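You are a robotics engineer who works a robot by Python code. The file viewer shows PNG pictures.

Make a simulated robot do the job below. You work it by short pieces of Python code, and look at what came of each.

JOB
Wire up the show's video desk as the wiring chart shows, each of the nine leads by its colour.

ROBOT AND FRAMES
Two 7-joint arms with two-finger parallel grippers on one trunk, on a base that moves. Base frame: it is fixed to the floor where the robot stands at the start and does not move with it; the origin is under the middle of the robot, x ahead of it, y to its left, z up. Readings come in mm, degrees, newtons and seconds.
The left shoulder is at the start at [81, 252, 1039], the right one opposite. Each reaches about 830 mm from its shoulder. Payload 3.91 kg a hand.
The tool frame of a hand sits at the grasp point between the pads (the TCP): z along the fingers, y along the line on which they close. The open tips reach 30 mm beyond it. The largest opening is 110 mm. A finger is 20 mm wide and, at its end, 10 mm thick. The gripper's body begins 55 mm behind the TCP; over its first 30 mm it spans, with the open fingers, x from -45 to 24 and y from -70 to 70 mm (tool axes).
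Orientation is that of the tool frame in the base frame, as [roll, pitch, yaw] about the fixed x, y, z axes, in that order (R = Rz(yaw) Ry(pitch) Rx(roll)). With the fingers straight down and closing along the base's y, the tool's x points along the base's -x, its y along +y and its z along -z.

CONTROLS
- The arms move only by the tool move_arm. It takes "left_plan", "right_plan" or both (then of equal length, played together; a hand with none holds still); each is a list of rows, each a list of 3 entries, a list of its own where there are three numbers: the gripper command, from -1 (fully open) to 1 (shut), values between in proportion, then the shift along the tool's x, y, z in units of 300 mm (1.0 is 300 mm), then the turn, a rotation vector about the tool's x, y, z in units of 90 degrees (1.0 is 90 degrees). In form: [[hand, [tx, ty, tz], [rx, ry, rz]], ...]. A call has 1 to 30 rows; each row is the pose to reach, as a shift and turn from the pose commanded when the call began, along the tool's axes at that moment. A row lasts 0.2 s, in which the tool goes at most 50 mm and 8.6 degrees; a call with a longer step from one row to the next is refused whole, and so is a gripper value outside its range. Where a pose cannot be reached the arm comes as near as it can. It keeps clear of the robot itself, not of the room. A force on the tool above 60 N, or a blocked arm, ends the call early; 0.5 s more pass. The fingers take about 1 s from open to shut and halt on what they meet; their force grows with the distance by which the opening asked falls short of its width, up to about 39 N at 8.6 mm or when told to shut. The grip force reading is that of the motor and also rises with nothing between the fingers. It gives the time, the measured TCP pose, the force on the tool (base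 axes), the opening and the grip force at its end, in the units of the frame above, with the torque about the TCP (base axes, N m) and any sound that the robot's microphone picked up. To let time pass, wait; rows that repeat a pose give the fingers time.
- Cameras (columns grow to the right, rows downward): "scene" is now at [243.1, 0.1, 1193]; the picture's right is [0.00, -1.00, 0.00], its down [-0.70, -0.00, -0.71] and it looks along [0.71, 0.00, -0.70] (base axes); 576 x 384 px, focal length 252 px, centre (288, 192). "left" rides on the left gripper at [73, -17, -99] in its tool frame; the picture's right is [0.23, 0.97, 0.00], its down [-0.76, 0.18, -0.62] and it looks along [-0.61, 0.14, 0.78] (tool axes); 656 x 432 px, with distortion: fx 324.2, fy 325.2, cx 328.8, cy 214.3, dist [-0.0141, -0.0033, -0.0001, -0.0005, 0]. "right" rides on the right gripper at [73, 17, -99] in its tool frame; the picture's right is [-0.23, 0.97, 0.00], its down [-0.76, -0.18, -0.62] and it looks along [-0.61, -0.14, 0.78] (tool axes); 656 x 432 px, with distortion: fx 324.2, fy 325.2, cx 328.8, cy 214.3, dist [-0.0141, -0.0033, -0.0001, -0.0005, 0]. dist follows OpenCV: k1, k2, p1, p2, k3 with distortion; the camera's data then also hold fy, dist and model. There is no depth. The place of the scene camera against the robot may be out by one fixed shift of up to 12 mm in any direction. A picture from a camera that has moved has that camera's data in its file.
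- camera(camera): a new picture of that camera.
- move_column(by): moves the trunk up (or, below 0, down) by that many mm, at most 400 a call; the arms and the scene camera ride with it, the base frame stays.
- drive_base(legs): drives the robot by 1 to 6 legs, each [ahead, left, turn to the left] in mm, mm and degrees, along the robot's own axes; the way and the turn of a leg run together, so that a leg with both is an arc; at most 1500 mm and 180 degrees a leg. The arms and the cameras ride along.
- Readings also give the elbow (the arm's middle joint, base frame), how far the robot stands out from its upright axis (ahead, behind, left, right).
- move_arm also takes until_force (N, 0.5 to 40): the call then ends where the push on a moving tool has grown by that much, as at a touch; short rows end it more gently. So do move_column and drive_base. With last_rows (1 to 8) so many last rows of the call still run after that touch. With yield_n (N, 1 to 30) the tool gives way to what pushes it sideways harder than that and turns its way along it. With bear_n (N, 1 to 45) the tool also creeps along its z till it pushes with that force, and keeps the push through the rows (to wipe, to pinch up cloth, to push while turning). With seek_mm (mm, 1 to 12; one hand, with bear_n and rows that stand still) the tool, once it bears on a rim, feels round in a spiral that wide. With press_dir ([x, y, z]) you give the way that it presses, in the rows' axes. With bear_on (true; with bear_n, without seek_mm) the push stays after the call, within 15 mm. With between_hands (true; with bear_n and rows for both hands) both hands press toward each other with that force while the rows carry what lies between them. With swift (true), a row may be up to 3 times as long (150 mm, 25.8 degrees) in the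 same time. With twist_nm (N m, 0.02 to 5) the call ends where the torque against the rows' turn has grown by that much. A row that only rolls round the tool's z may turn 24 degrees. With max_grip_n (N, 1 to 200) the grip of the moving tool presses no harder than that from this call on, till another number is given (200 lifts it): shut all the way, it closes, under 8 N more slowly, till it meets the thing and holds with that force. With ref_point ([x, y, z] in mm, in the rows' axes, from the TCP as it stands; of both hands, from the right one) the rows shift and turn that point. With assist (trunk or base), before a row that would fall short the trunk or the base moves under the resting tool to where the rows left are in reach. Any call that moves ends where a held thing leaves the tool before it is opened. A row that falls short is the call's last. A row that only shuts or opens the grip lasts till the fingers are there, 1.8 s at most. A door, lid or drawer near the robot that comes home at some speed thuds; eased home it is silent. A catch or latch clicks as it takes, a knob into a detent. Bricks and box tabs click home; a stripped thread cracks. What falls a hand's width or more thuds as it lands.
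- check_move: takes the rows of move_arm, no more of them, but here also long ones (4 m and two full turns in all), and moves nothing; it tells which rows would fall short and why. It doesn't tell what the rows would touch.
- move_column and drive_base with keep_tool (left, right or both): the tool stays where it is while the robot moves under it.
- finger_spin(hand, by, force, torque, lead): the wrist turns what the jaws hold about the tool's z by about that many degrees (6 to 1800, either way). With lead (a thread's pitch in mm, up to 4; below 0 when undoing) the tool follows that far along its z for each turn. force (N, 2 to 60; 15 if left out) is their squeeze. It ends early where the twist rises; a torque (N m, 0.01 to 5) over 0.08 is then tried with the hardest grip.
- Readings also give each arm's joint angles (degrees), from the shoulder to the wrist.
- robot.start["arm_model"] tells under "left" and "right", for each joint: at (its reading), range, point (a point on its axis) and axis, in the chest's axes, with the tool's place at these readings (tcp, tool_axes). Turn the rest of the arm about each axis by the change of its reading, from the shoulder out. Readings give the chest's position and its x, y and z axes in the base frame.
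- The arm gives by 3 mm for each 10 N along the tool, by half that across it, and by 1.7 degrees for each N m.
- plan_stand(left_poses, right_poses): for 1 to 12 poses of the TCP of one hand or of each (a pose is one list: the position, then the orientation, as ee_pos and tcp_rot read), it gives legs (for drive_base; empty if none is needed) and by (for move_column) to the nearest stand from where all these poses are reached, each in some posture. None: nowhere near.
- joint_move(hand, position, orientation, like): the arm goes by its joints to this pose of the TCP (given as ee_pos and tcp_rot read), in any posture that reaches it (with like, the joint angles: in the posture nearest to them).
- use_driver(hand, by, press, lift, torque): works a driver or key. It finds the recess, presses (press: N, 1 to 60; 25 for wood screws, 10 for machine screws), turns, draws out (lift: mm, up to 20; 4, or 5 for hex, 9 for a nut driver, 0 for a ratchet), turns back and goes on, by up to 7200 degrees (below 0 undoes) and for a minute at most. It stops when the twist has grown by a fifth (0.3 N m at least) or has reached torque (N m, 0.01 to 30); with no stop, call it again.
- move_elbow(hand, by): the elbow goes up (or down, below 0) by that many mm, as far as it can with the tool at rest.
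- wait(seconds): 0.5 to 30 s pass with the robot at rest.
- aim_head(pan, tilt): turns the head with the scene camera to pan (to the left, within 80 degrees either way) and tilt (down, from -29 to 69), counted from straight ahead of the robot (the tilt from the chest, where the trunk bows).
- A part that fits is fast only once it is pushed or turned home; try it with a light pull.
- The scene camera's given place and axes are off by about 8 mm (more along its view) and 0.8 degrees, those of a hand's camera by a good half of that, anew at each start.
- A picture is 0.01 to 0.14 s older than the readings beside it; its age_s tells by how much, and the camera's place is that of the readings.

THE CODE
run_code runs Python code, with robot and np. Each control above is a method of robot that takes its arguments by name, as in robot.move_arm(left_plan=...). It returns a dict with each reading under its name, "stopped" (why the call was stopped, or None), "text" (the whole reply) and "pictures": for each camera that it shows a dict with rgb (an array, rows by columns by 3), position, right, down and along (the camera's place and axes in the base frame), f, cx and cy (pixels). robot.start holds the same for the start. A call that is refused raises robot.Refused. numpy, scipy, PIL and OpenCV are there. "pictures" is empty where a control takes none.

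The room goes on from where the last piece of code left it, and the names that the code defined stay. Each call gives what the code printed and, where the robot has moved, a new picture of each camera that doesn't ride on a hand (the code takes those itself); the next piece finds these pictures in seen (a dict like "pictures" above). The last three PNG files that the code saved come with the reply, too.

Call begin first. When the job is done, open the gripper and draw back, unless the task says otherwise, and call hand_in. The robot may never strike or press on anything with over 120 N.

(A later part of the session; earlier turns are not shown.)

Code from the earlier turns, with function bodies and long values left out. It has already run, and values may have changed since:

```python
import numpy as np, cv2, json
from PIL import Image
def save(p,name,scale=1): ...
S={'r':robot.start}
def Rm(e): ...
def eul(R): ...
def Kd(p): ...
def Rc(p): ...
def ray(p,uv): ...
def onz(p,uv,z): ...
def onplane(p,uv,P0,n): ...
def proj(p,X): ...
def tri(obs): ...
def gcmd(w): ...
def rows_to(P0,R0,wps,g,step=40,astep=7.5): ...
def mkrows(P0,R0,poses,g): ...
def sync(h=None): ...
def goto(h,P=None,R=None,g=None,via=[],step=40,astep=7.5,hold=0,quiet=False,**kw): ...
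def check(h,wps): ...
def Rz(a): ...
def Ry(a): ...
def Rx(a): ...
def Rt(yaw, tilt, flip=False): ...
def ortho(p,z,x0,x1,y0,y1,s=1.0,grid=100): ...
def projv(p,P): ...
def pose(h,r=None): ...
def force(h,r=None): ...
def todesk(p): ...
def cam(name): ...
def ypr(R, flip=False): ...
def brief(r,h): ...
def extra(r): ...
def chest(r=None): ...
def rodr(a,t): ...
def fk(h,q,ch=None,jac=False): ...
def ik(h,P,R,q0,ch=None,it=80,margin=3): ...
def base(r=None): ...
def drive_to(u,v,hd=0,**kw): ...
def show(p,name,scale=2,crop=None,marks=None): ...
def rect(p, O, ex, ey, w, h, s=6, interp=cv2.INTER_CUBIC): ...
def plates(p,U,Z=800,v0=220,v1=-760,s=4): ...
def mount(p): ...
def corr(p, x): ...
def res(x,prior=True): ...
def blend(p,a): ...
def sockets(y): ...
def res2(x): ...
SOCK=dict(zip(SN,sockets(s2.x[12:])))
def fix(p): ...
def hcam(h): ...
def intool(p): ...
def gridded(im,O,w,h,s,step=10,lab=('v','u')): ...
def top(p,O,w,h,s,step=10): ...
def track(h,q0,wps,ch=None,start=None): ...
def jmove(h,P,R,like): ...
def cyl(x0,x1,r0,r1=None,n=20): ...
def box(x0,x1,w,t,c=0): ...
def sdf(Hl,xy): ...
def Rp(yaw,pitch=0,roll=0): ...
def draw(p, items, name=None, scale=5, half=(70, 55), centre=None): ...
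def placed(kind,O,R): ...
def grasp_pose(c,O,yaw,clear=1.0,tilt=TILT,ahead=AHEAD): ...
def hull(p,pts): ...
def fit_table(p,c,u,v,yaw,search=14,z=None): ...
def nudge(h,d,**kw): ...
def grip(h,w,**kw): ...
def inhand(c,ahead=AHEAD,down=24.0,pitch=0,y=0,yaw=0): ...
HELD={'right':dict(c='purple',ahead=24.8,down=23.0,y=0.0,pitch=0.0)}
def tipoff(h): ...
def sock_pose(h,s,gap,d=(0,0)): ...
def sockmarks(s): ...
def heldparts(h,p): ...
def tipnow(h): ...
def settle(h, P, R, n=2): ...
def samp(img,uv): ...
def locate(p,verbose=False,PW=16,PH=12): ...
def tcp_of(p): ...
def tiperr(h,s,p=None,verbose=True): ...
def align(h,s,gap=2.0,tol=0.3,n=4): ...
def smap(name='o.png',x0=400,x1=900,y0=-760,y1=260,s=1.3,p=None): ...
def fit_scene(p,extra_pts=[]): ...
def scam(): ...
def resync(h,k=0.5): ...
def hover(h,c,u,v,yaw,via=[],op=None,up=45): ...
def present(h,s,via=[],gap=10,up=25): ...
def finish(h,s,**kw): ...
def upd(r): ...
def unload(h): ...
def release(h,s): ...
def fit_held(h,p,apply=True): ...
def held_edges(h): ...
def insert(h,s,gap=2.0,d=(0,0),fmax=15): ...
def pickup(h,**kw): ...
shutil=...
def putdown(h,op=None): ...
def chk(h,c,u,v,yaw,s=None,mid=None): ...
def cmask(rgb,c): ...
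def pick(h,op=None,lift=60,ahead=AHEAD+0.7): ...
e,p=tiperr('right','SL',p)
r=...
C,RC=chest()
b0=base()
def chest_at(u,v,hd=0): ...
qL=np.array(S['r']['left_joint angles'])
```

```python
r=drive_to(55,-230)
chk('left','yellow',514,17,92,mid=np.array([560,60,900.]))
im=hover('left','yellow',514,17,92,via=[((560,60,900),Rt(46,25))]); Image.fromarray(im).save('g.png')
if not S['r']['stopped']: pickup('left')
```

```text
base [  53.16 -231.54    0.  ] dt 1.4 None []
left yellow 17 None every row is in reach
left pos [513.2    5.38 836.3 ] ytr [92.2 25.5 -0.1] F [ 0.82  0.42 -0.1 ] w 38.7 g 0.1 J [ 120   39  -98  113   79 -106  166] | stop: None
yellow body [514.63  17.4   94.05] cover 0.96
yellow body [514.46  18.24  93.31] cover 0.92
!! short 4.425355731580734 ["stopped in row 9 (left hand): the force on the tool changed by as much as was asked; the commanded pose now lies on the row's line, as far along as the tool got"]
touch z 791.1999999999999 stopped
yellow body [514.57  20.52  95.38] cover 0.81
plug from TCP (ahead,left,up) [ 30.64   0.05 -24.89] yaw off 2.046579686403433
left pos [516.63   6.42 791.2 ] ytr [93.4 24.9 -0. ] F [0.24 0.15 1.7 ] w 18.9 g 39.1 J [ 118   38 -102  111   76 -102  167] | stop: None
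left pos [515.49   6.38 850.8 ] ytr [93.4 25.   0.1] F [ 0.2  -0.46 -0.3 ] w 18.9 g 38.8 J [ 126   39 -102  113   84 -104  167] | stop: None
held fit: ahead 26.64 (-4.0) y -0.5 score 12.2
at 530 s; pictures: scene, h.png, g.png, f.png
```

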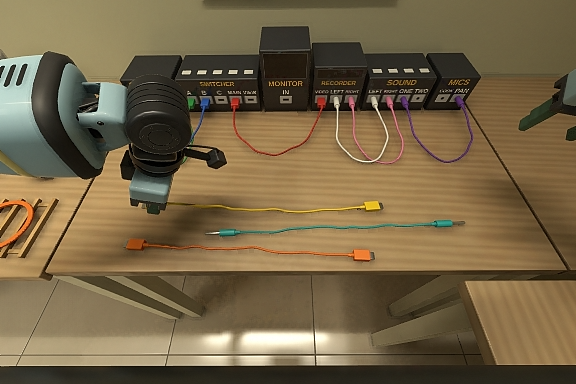

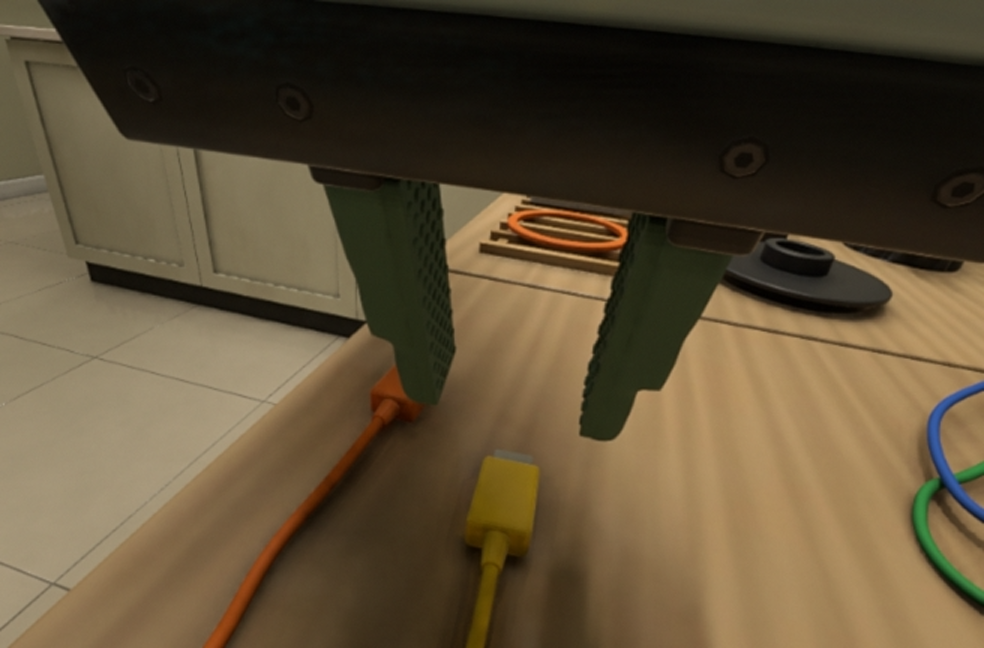

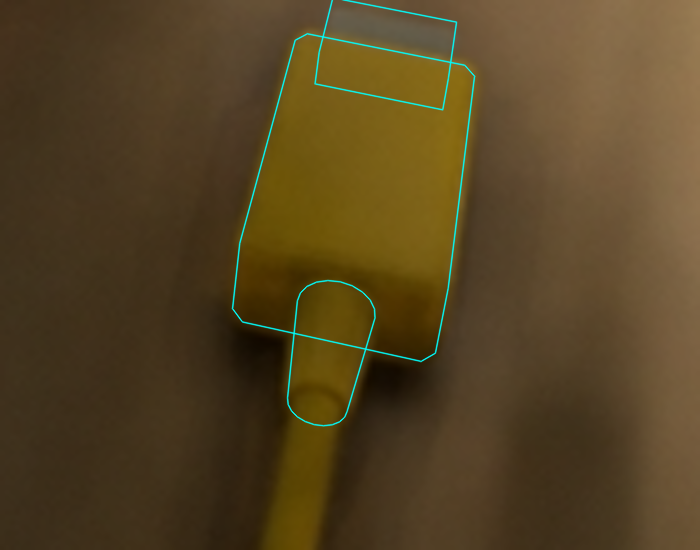

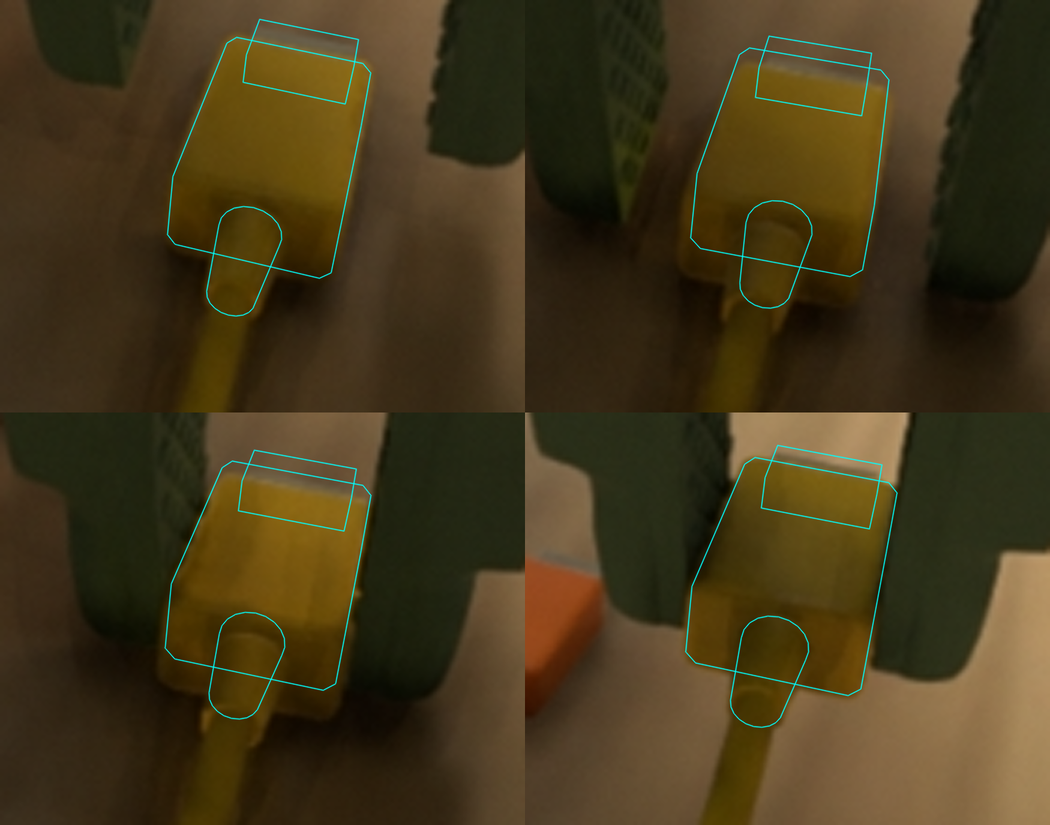

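```python
fit_held('left',S['held_pic'])
r=goto('left',[500,50,855],Rt(75,25),step=15)
r=drive_to(185,-170); brief(r,'left')
p=hcam('left'); fit_held('left',p,apply=False)
present('left','TOP',via=[((735,135,870),Rt(25,25))])
```

```text
held fit: ahead 26.24 (-0.4) y -0.5 score 12.8
left pos [501.04  49.98 856.3 ] ytr [75.1 24.6 -0.2] F [-0.53 -0.08  0.  ] w 18.9 g 39.4 J [ 128   50 -103  124   75 -102  149] | stop: None
base [ 187.05 -168.96   -0.1 ] dt 1.7 None []
left pos [632.35 110.8  854.9 ] ytr [75.2 24.7 -0.1] F [ 0.53 -1.25  0.5 ] w 18.9 g 38.8 J [ 128   50 -103  124   75 -102  149] | stop: None
held fit: ahead 26.44 (+0.2) y -0.6 score 16.0
left pos [814.38 134.05 825.9 ] ytr [-0.3 25.1  0.2] F [-0.12 -0.07 -1.3 ] w 18.9 g 38.6 J [ 122   51 -100   94   69  -62   50] | stop: None
locate 77 [-0.64 -0.52  0.65  0.19] 0.07867014680804996
tip by picture [-10.17   0.37   1.2 ] plug yaw,pitch down,roll [-0.21 -0.05  0.14]
at 539 s; pictures: scene, h.png, f.png
```

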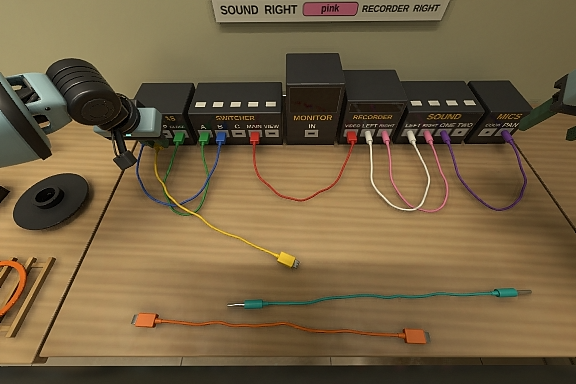

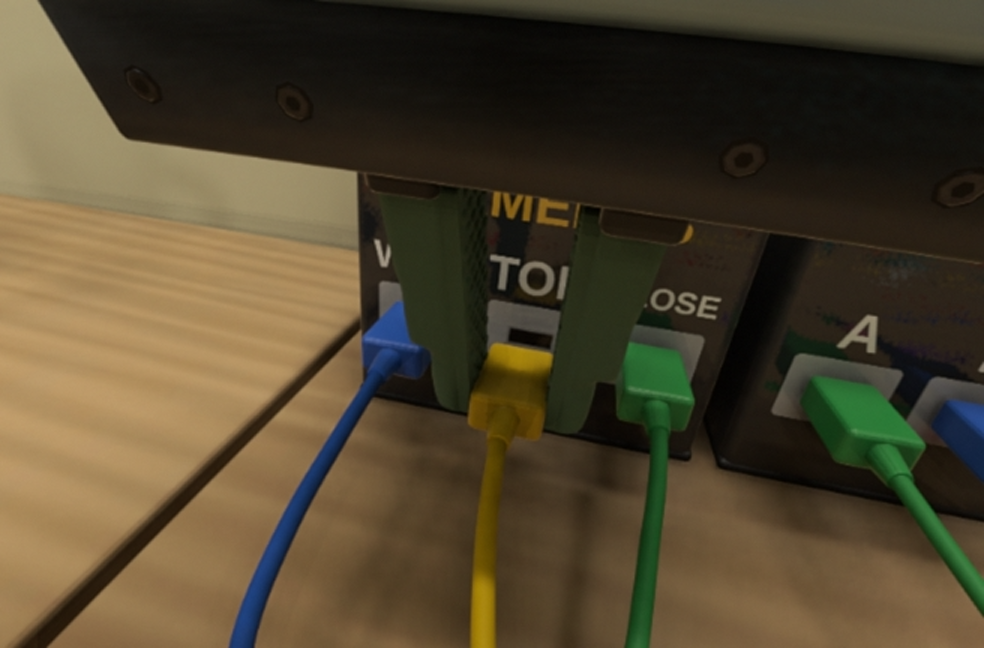

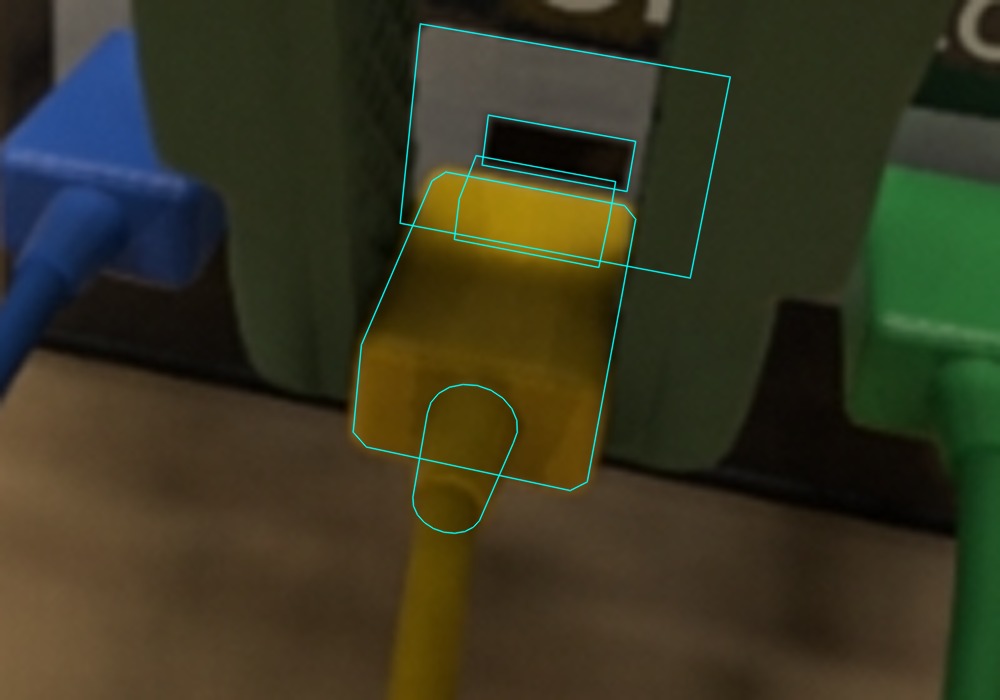

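```python
if finish('left','TOP'):
    r=goto('left',[660,160,940],Rt(0,25)); ps=smap()
```

```text
err [-10.15   0.35   1.19]
  err [-3.24 -0.09  0.1 ]
first push [ 3.54 -0.04  0.16] [-7.74  0.29  2.7 ] None
   >> 545.8 heard: snap
!! short 12.18082473525913 ['heard: snap', "stopped in row 14 (left hand): the force on the tool changed by as much as was asked; the commanded pose now lies on the row's line, as far along as the tool got"]
second push [ 8.86 -0.21  0.16] [-7.07  0.54  3.4 ] stopped
seated
unloaded [-3.1  -0.09  1.4 ]
left pos [793.19 131.76 868.4 ] ytr [ 0.1 25.2 -0.2] F [ 0.62 -0.87 -0.8 ] w 59.5 g 0.1 J [ 128   54 -101  101   72  -66   52] | stop: None
left pos [660.97 157.98 941.7 ] ytr [ 0.3 25.2  0.3] F [0.36 0.64 0.3 ] w 59.5 g 0.1 J [135  73 -94 129  77 -80  57] | stop: None
at 552 s; pictures: scene, h.png, f.png, o.png
```

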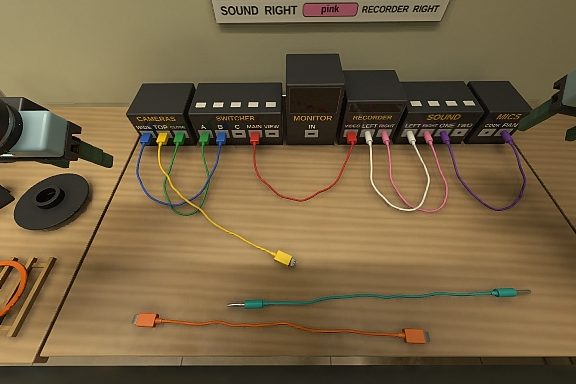

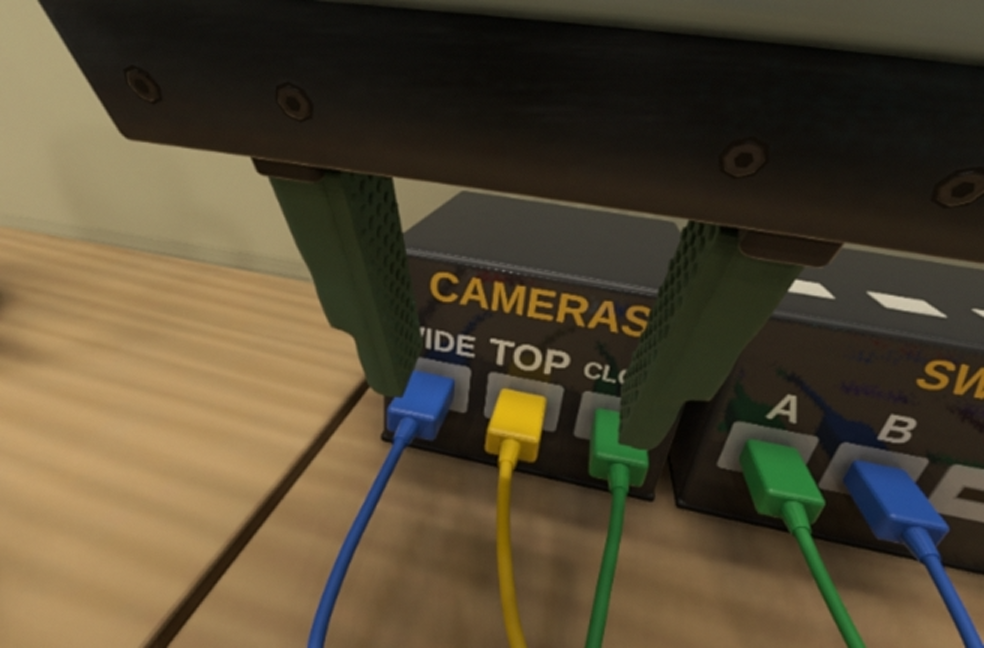

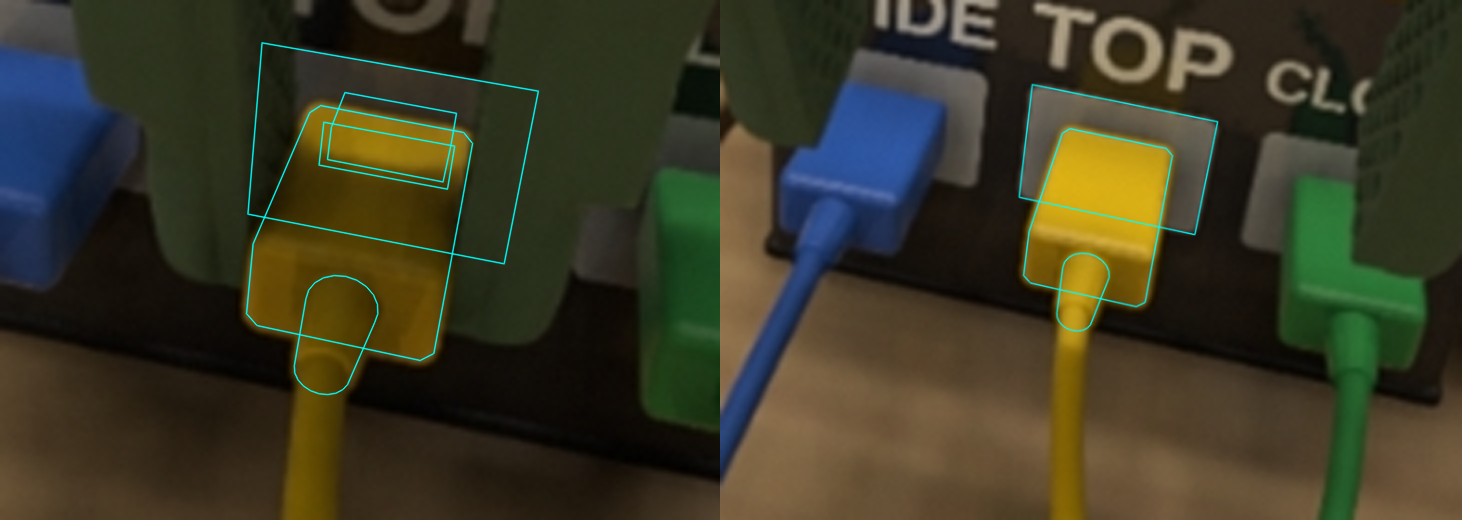

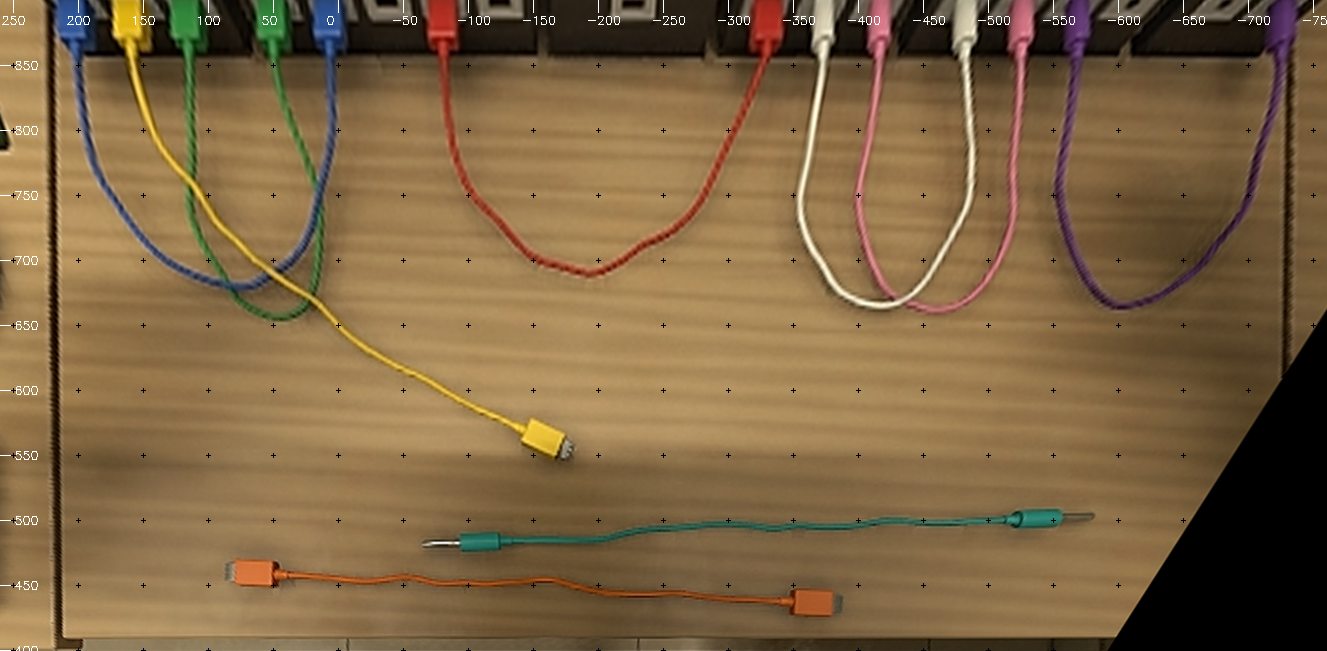

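```python
chk('left','yellow',563,-158,-115,'C',mid=np.array([610,-20,900.]))
im=hover('left','yellow',563,-158,-115,via=[((610,-20,900),Rt(-57,25))])
if not S['r']['stopped'] and pickup('left',lift=30):
    shutil.copy('f.png','g.png'); fit_held('left',S['held_pic'])
    present('left','C',via=[((610,-115,850),Rt(-95,25)),((690,-85,862),Rt(-50,25)),((770,-55,862),Rt(-12,25))])
```

```text
left yellow -158 C every row is in reach
left pos [ 569.82 -149.81  835.  ] ytr [-114.8   24.7   -0.3] F [ 0.77  0.23 -0.9 ] w 39.0 g 0.1 J [ 122   30 -100  118   98  -60  -31] | stop: None
yellow body [ 562.11 -155.82 -115.84] cover 1.0
yellow body [ 562.38 -157.36 -115.33] cover 0.98
!! short 4.881683506547673 ["stopped in row 9 (left hand): the force on the tool changed by as much as was asked; the commanded pose now lies on the row's line, as far along as the tool got"]
touch z 791.8999999999999 stopped
yellow body [ 562.11 -156.36 -115.84] cover 0.96
plug from TCP (ahead,left,up) [ 27.27   0.09 -25.09] yaw off -0.38776568768447817
left pos [ 566.89 -144.39  792.1 ] ytr [-115.5   25.2    0. ] F [ 0.03 -0.73  0.5 ] w 19.0 g 38.5 J [ 118   30 -103  117   93  -56  -33] | stop: None
left pos [ 568.16 -145.51  820.8 ] ytr [-115.5   25.2    0. ] F [-0.41 -0.42 -1.1 ] w 19.0 g 38.6 J [ 120   31 -101  118   96  -59  -32] | stop: None
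held fit: ahead 27.27 (+0.0) y -0.7 score 16.3
held fit: ahead 27.27 (+0.0) y -0.7 score 16.3
left pos [811.28 -45.56 827.1 ] ytr [ 0.1 25.5  0.2] F [ 0.44 -0.31  0.5 ] w 19.0 g 39.0 J [ 125   27 -104   92   67  -68   72] | stop: None
locate 176 [-1.14 -0.37  0.33  0.16] 0.07364359465401016
tip by picture [-12.24   1.27   1.69] plug yaw,pitch down,roll [ 0.22 -0.51  0.2 ]
at 570 s; pictures: scene, g.png, h.png, f.png
```

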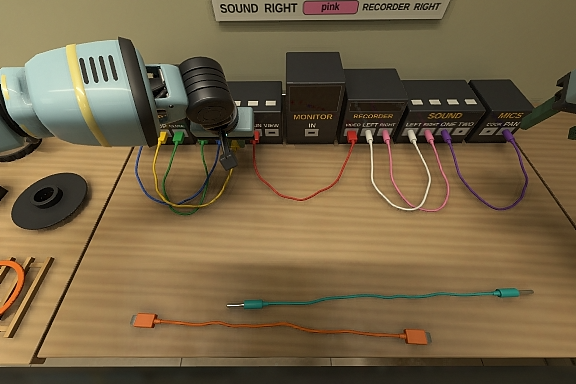

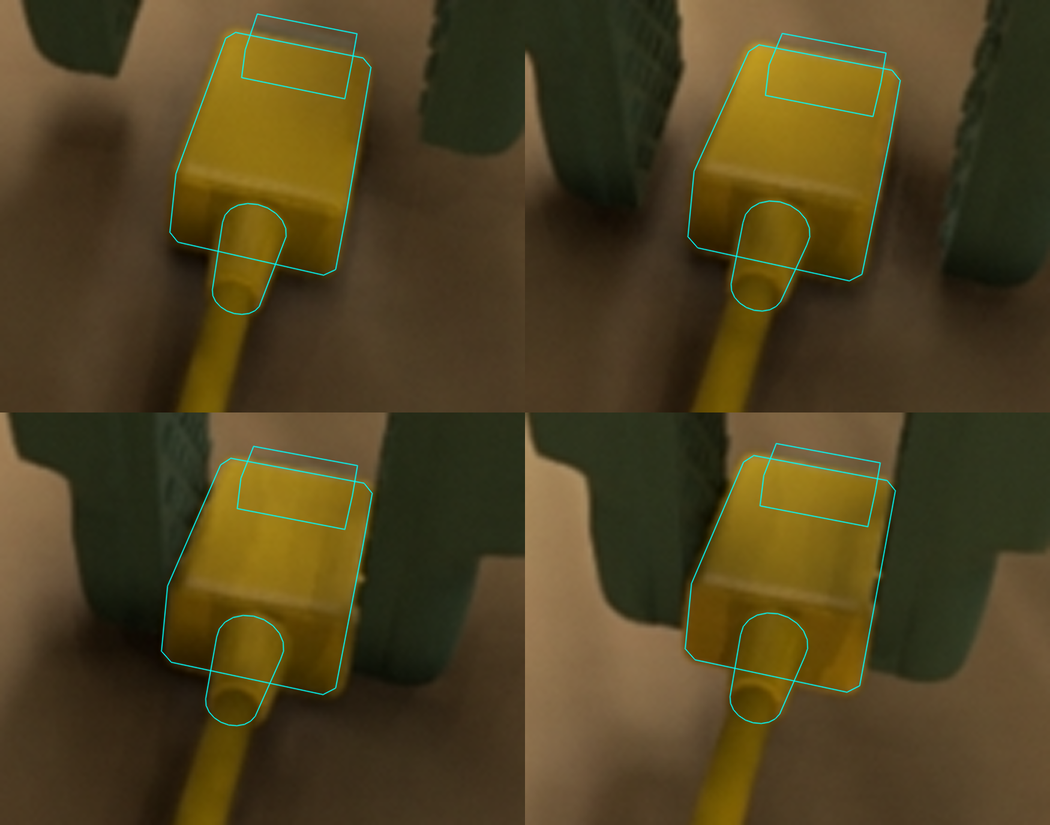

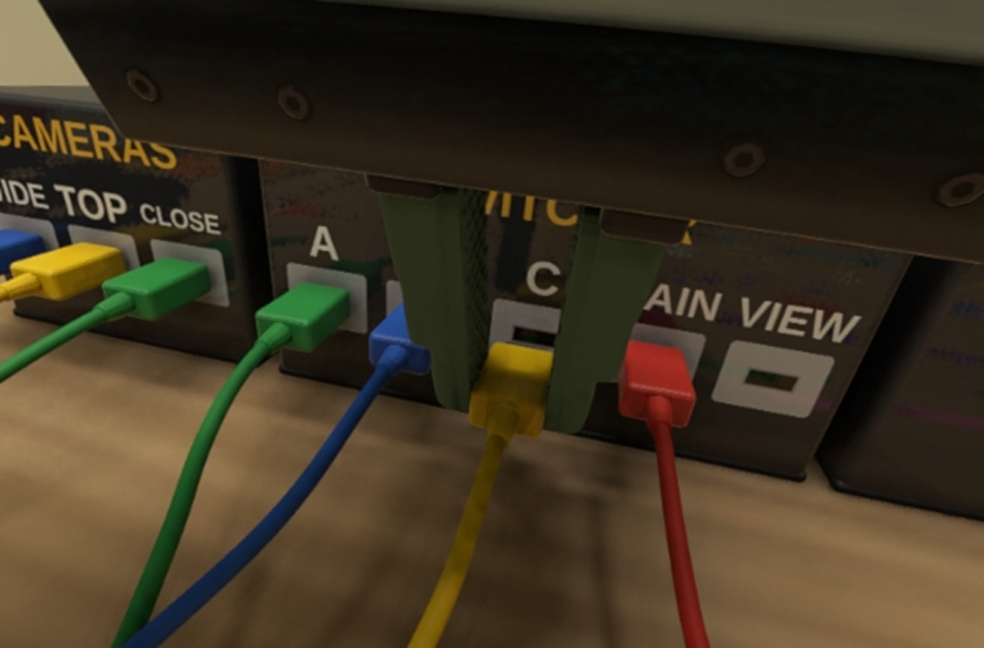

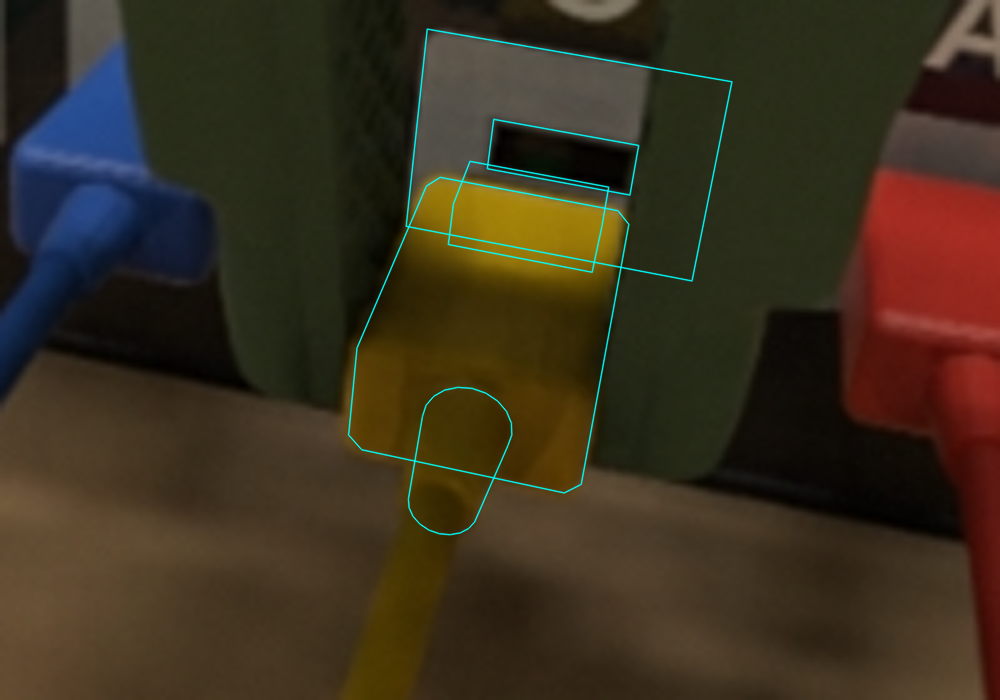

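```python
HELD['left']['y']=-0.55
if finish('left','C'):
    r=goto('left',[660,160,940],Rt(0,25),via=[((750,-20,910),Rt(0,25))])
    r=drive_to(130,-210)
    chk('right','teal',500,-537,-88,'COOK'); chk('right','teal',483,-110,92,'TWO')
    ps=smap()
```

```text
err [-12.24   1.42   1.69]
  err [-0.66 -0.08  0.22]
first push [ 3.31 -0.03  0.28] [-7.43  0.32 -0.4 ] None
   >> 576.3 heard: snap
!! short 10.430953702671546 ['heard: snap', "stopped in row 13 (left hand): the force on the tool changed by as much as was asked; the commanded pose now lies on the row's line, as far along as the tool got"]
second push [ 8.93 -0.1   0.19] [-6.71  1.18  2.2 ] stopped
seated
unloaded [ 2.27  0.49 -0.8 ]
left pos [790.74 -46.35 868.5 ] ytr [ 0.2 25.3  0.5] F [0.07 0.29 0.7 ] w 59.9 g 0.1 J [ 128   30 -100   98   69  -74   73] | stop: None
left pos [658.72 161.49 939.  ] ytr [-0.1 25.  -0.6] F [-0.05  0.22 -0.4 ] w 59.9 g 0.1 J [133  74 -92 129  78 -80  55] | stop: None
base [ 126.11 -213.33   -0.1 ] dt 1.4 None []
right teal -537 COOK every row is in reach
right teal -110 TWO every row is in reach
at 586 s; pictures: scene, h.png, f.png, o.png
```

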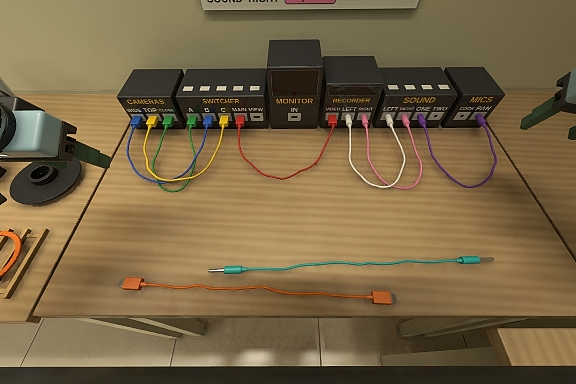

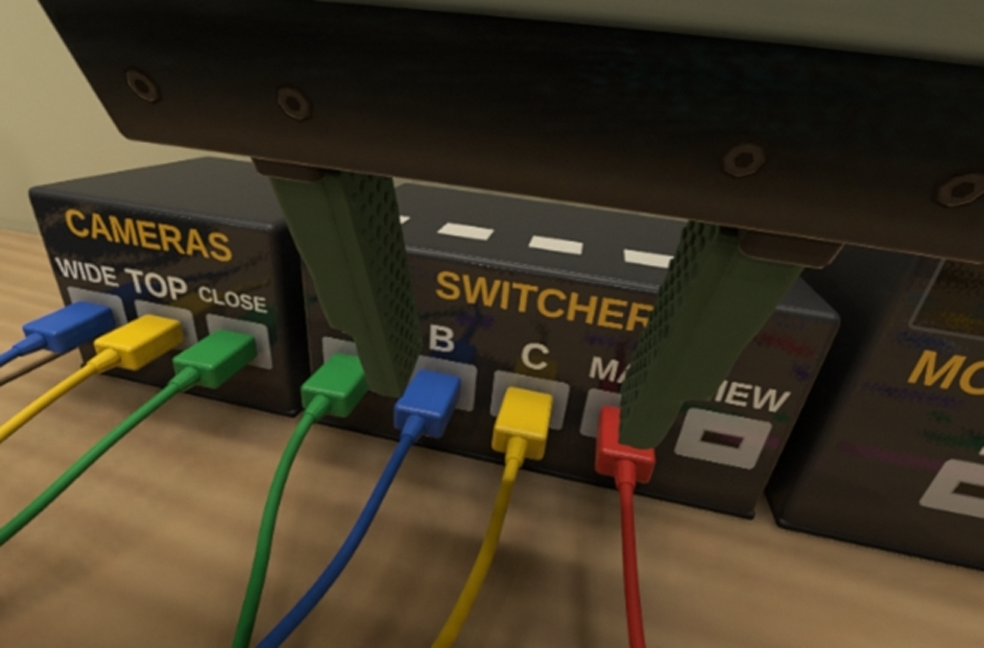

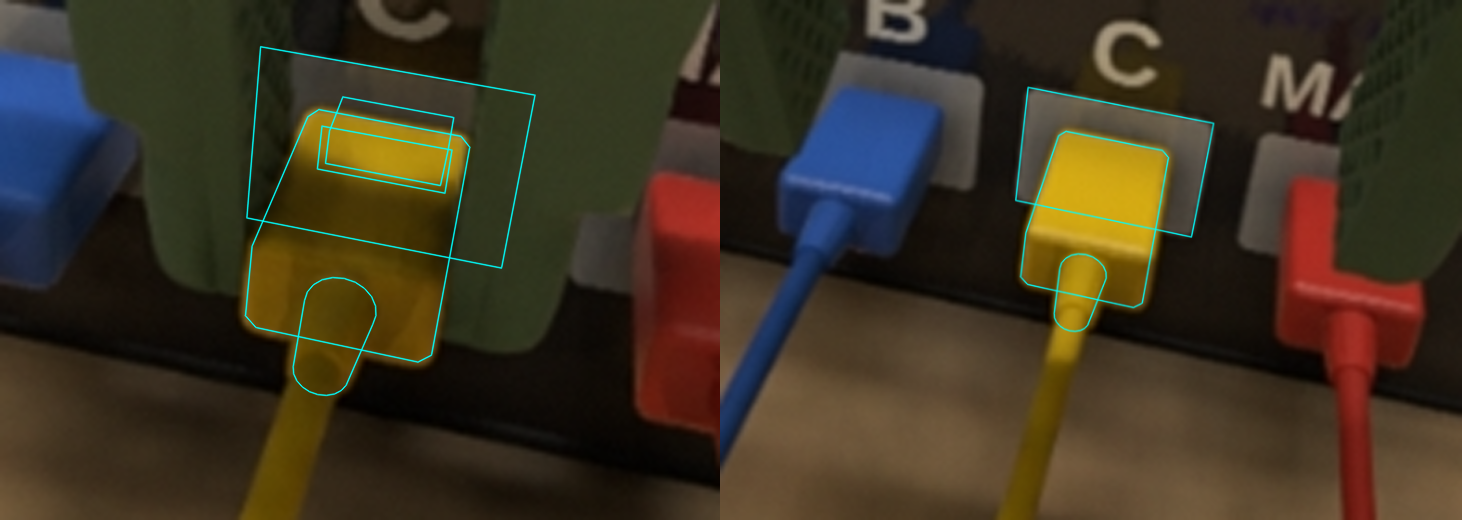

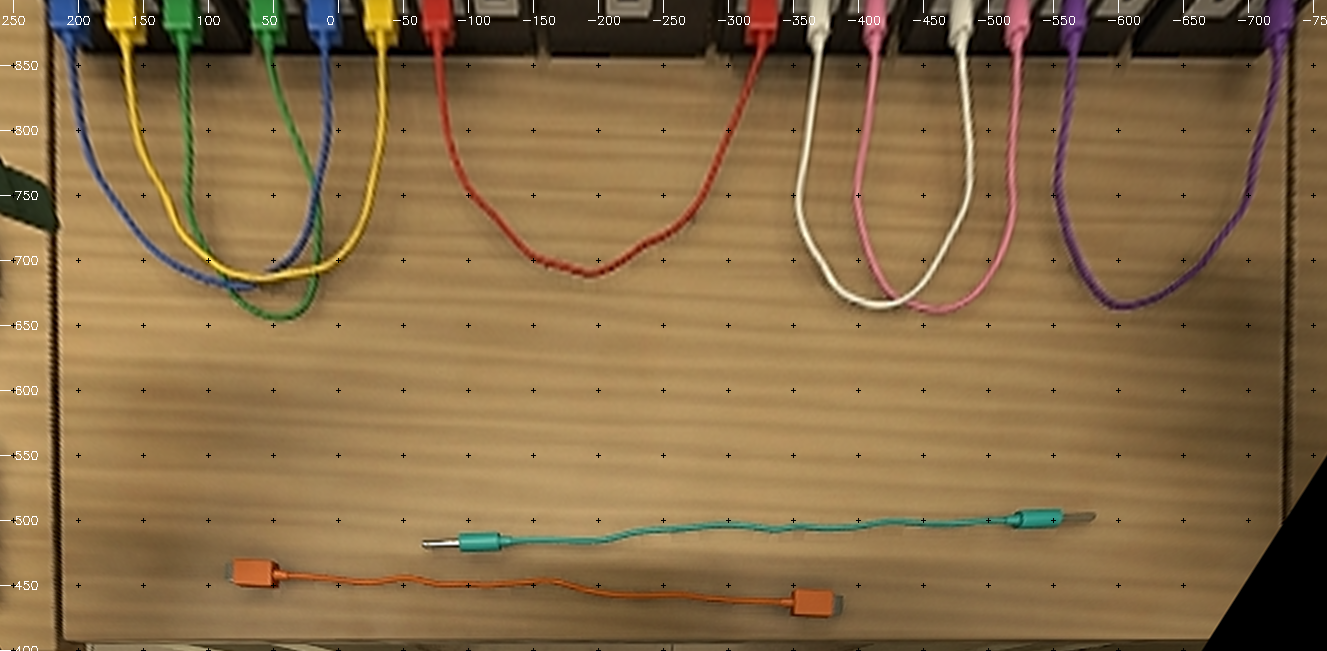

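```python
im=hover('right','teal',501,-537,-88,via=[((560,-590,900),Rt(-50,25))])
if not S['r']['stopped'] and pickup('right'):
    shutil.copy('f.png','g.png'); fit_held('right',S['held_pic'])
    r=goto('right',[600,-600,860],Rt(-55,25),step=15,astep=5)
    r=drive_to(190,-213)
    present('right','COOK',via=[((735,-635,865),Rt(-20,25))])
```

```text
right pos [ 500.12 -527.71  837.2 ] ytr [-88.1  25.   -0.2] F [-0.39  0.09  0.6 ] w 33.3 g 0.0 J [ 111   60  -90  136   73 -112  163] | stop: None
teal body [ 501.38 -538.2   -87.23] cover 0.89
teal body [ 500.3  -538.33  -86.98] cover 0.78
!! short 4.574640931493809 ["stopped in row 9 (right hand): the force on the tool changed by as much as was asked; the commanded pose now lies on the row's line, as far along as the tool got"]
touch z 791.4999999999999 stopped
teal body [ 500.81 -543.63  -88.59] cover 0.53
plug from TCP (ahead,left,up) [ 33.2   -1.2  -24.08] yaw off -1.8069121595864317
right pos [ 499.75 -525.36  791.5 ] ytr [-86.7  25.1  -0.1] F [ 0.1  -0.44 -0.6 ] w 12.5 g 39.0 J [ 108   59  -94  134   66 -107  162] | stop: None
right pos [ 499.62 -525.02  851.6 ] ytr [-86.7  25.1  -0.2] F [ 0.22  0.05 -0.9 ] w 12.5 g 38.8 J [ 115   60  -90  136   75 -112  162] | stop: None
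held fit: ahead 29.2 (-4.0) y -0.3 score 10.0
held fit: ahead 28.2 (-1.0) y -0.5 score 11.9
right pos [ 602.16 -599.82  859.2 ] ytr [-55.2  25.    0. ] F [-0.92  0.01  0.5 ] w 12.5 g 38.7 J [119  69 -92 123  63 -95 109] | stop: None
base [ 194.45 -212.84    0.  ] dt 1.3 None []
right pos [ 789.36 -642.94  823.3 ] ytr [ 0.  25.1  0. ] F [ 0.47 -0.62  0.1 ] w 12.5 g 39.0 J [114  67 -91  94  73 -60  32] | stop: None
locate 160 [-0.05  0.27 -0.26  0.06] 0.0512303568707182
tip by picture [-11.08  -0.04  -1.58] plug yaw,pitch down,roll [ 0.   -0.11 -0.04]
at 604 s; pictures: scene, g.png, h.png, f.png
```

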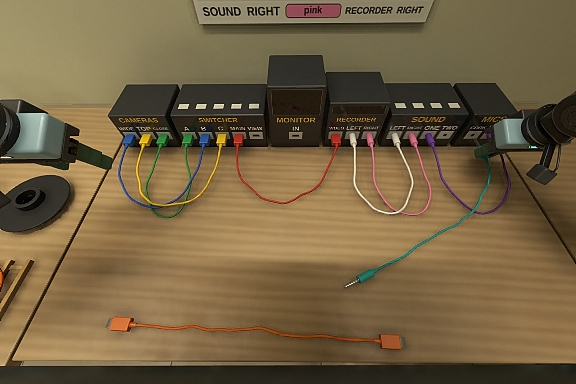

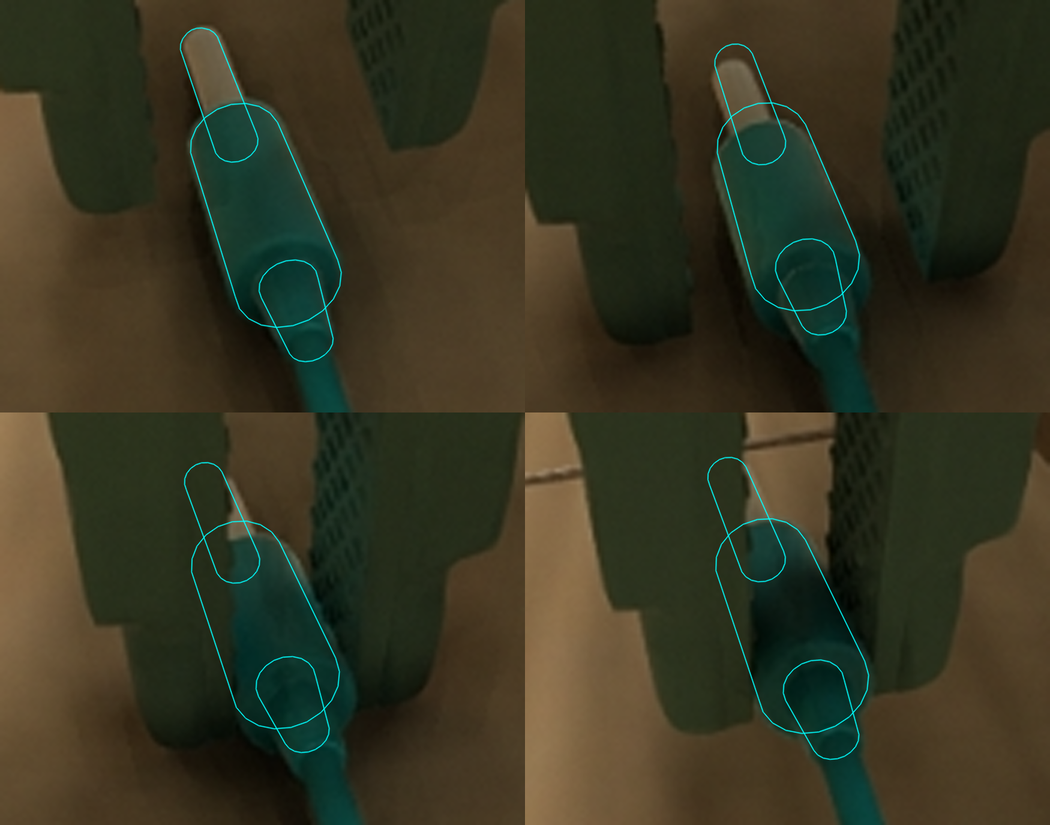

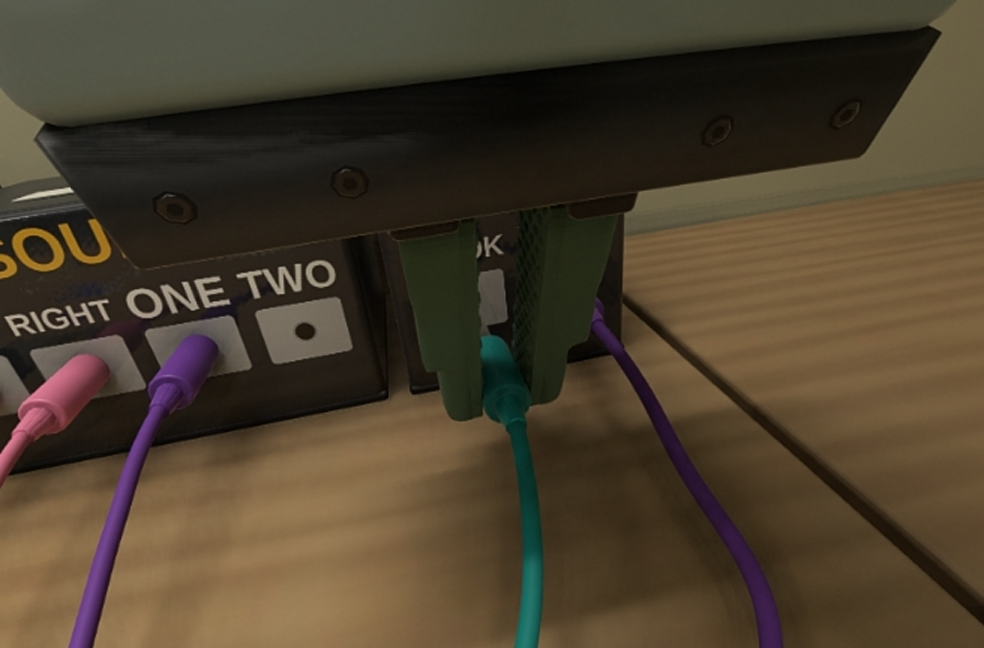

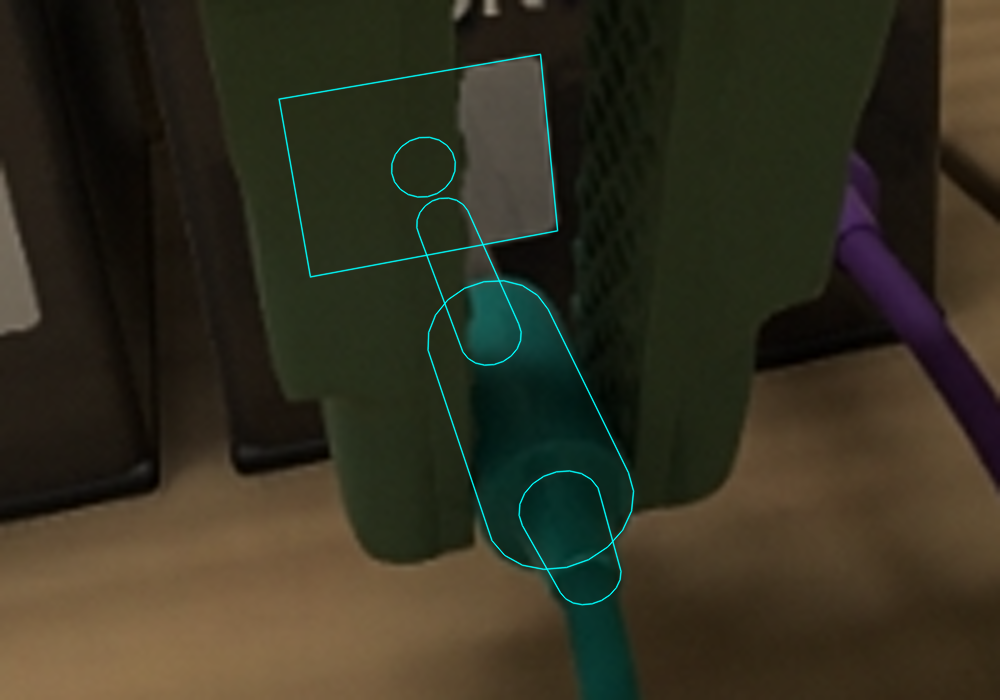

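```python
if finish('right','COOK'):
    r=goto('right',[700,-640,940],Rt(0,25)); ps=smap()
```

```text
err [-11.07  -0.03  -1.58]
  err [-2.9   0.7   0.83]
  err [-1.79 -0.37 -0.27]
  err [-1.91  0.74 -0.31]
  err [-1.88 -0.26  0.7 ]
first push [11.27  0.17 -0.18] [-2.77  0.45 -0.2 ] None
   >> 615.8 heard: snap
!! short 6.499214535682877 ['heard: snap']
second push [30.43  0.   -0.17] [-13.3    2.42   0.2 ] None
seated
unloaded [-0.09 -0.39  0.8 ]
right pos [ 790.76 -643.99  867.7 ] ytr [ 0.  24.9 -0. ] F [-0.32  0.38  0.1 ] w 59.5 g 0.1 J [120  68 -90  95  76 -66  30] | stop: None
right pos [ 701.67 -640.5   940.7 ] ytr [ 0.  25.  -0.1] F [ 0.33 -0.8   0.1 ] w 59.5 g 0.2 J [126  81 -84 115  80 -78  35] | stop: None
at 623 s; pictures: scene, h.png, f.png, o.png
```

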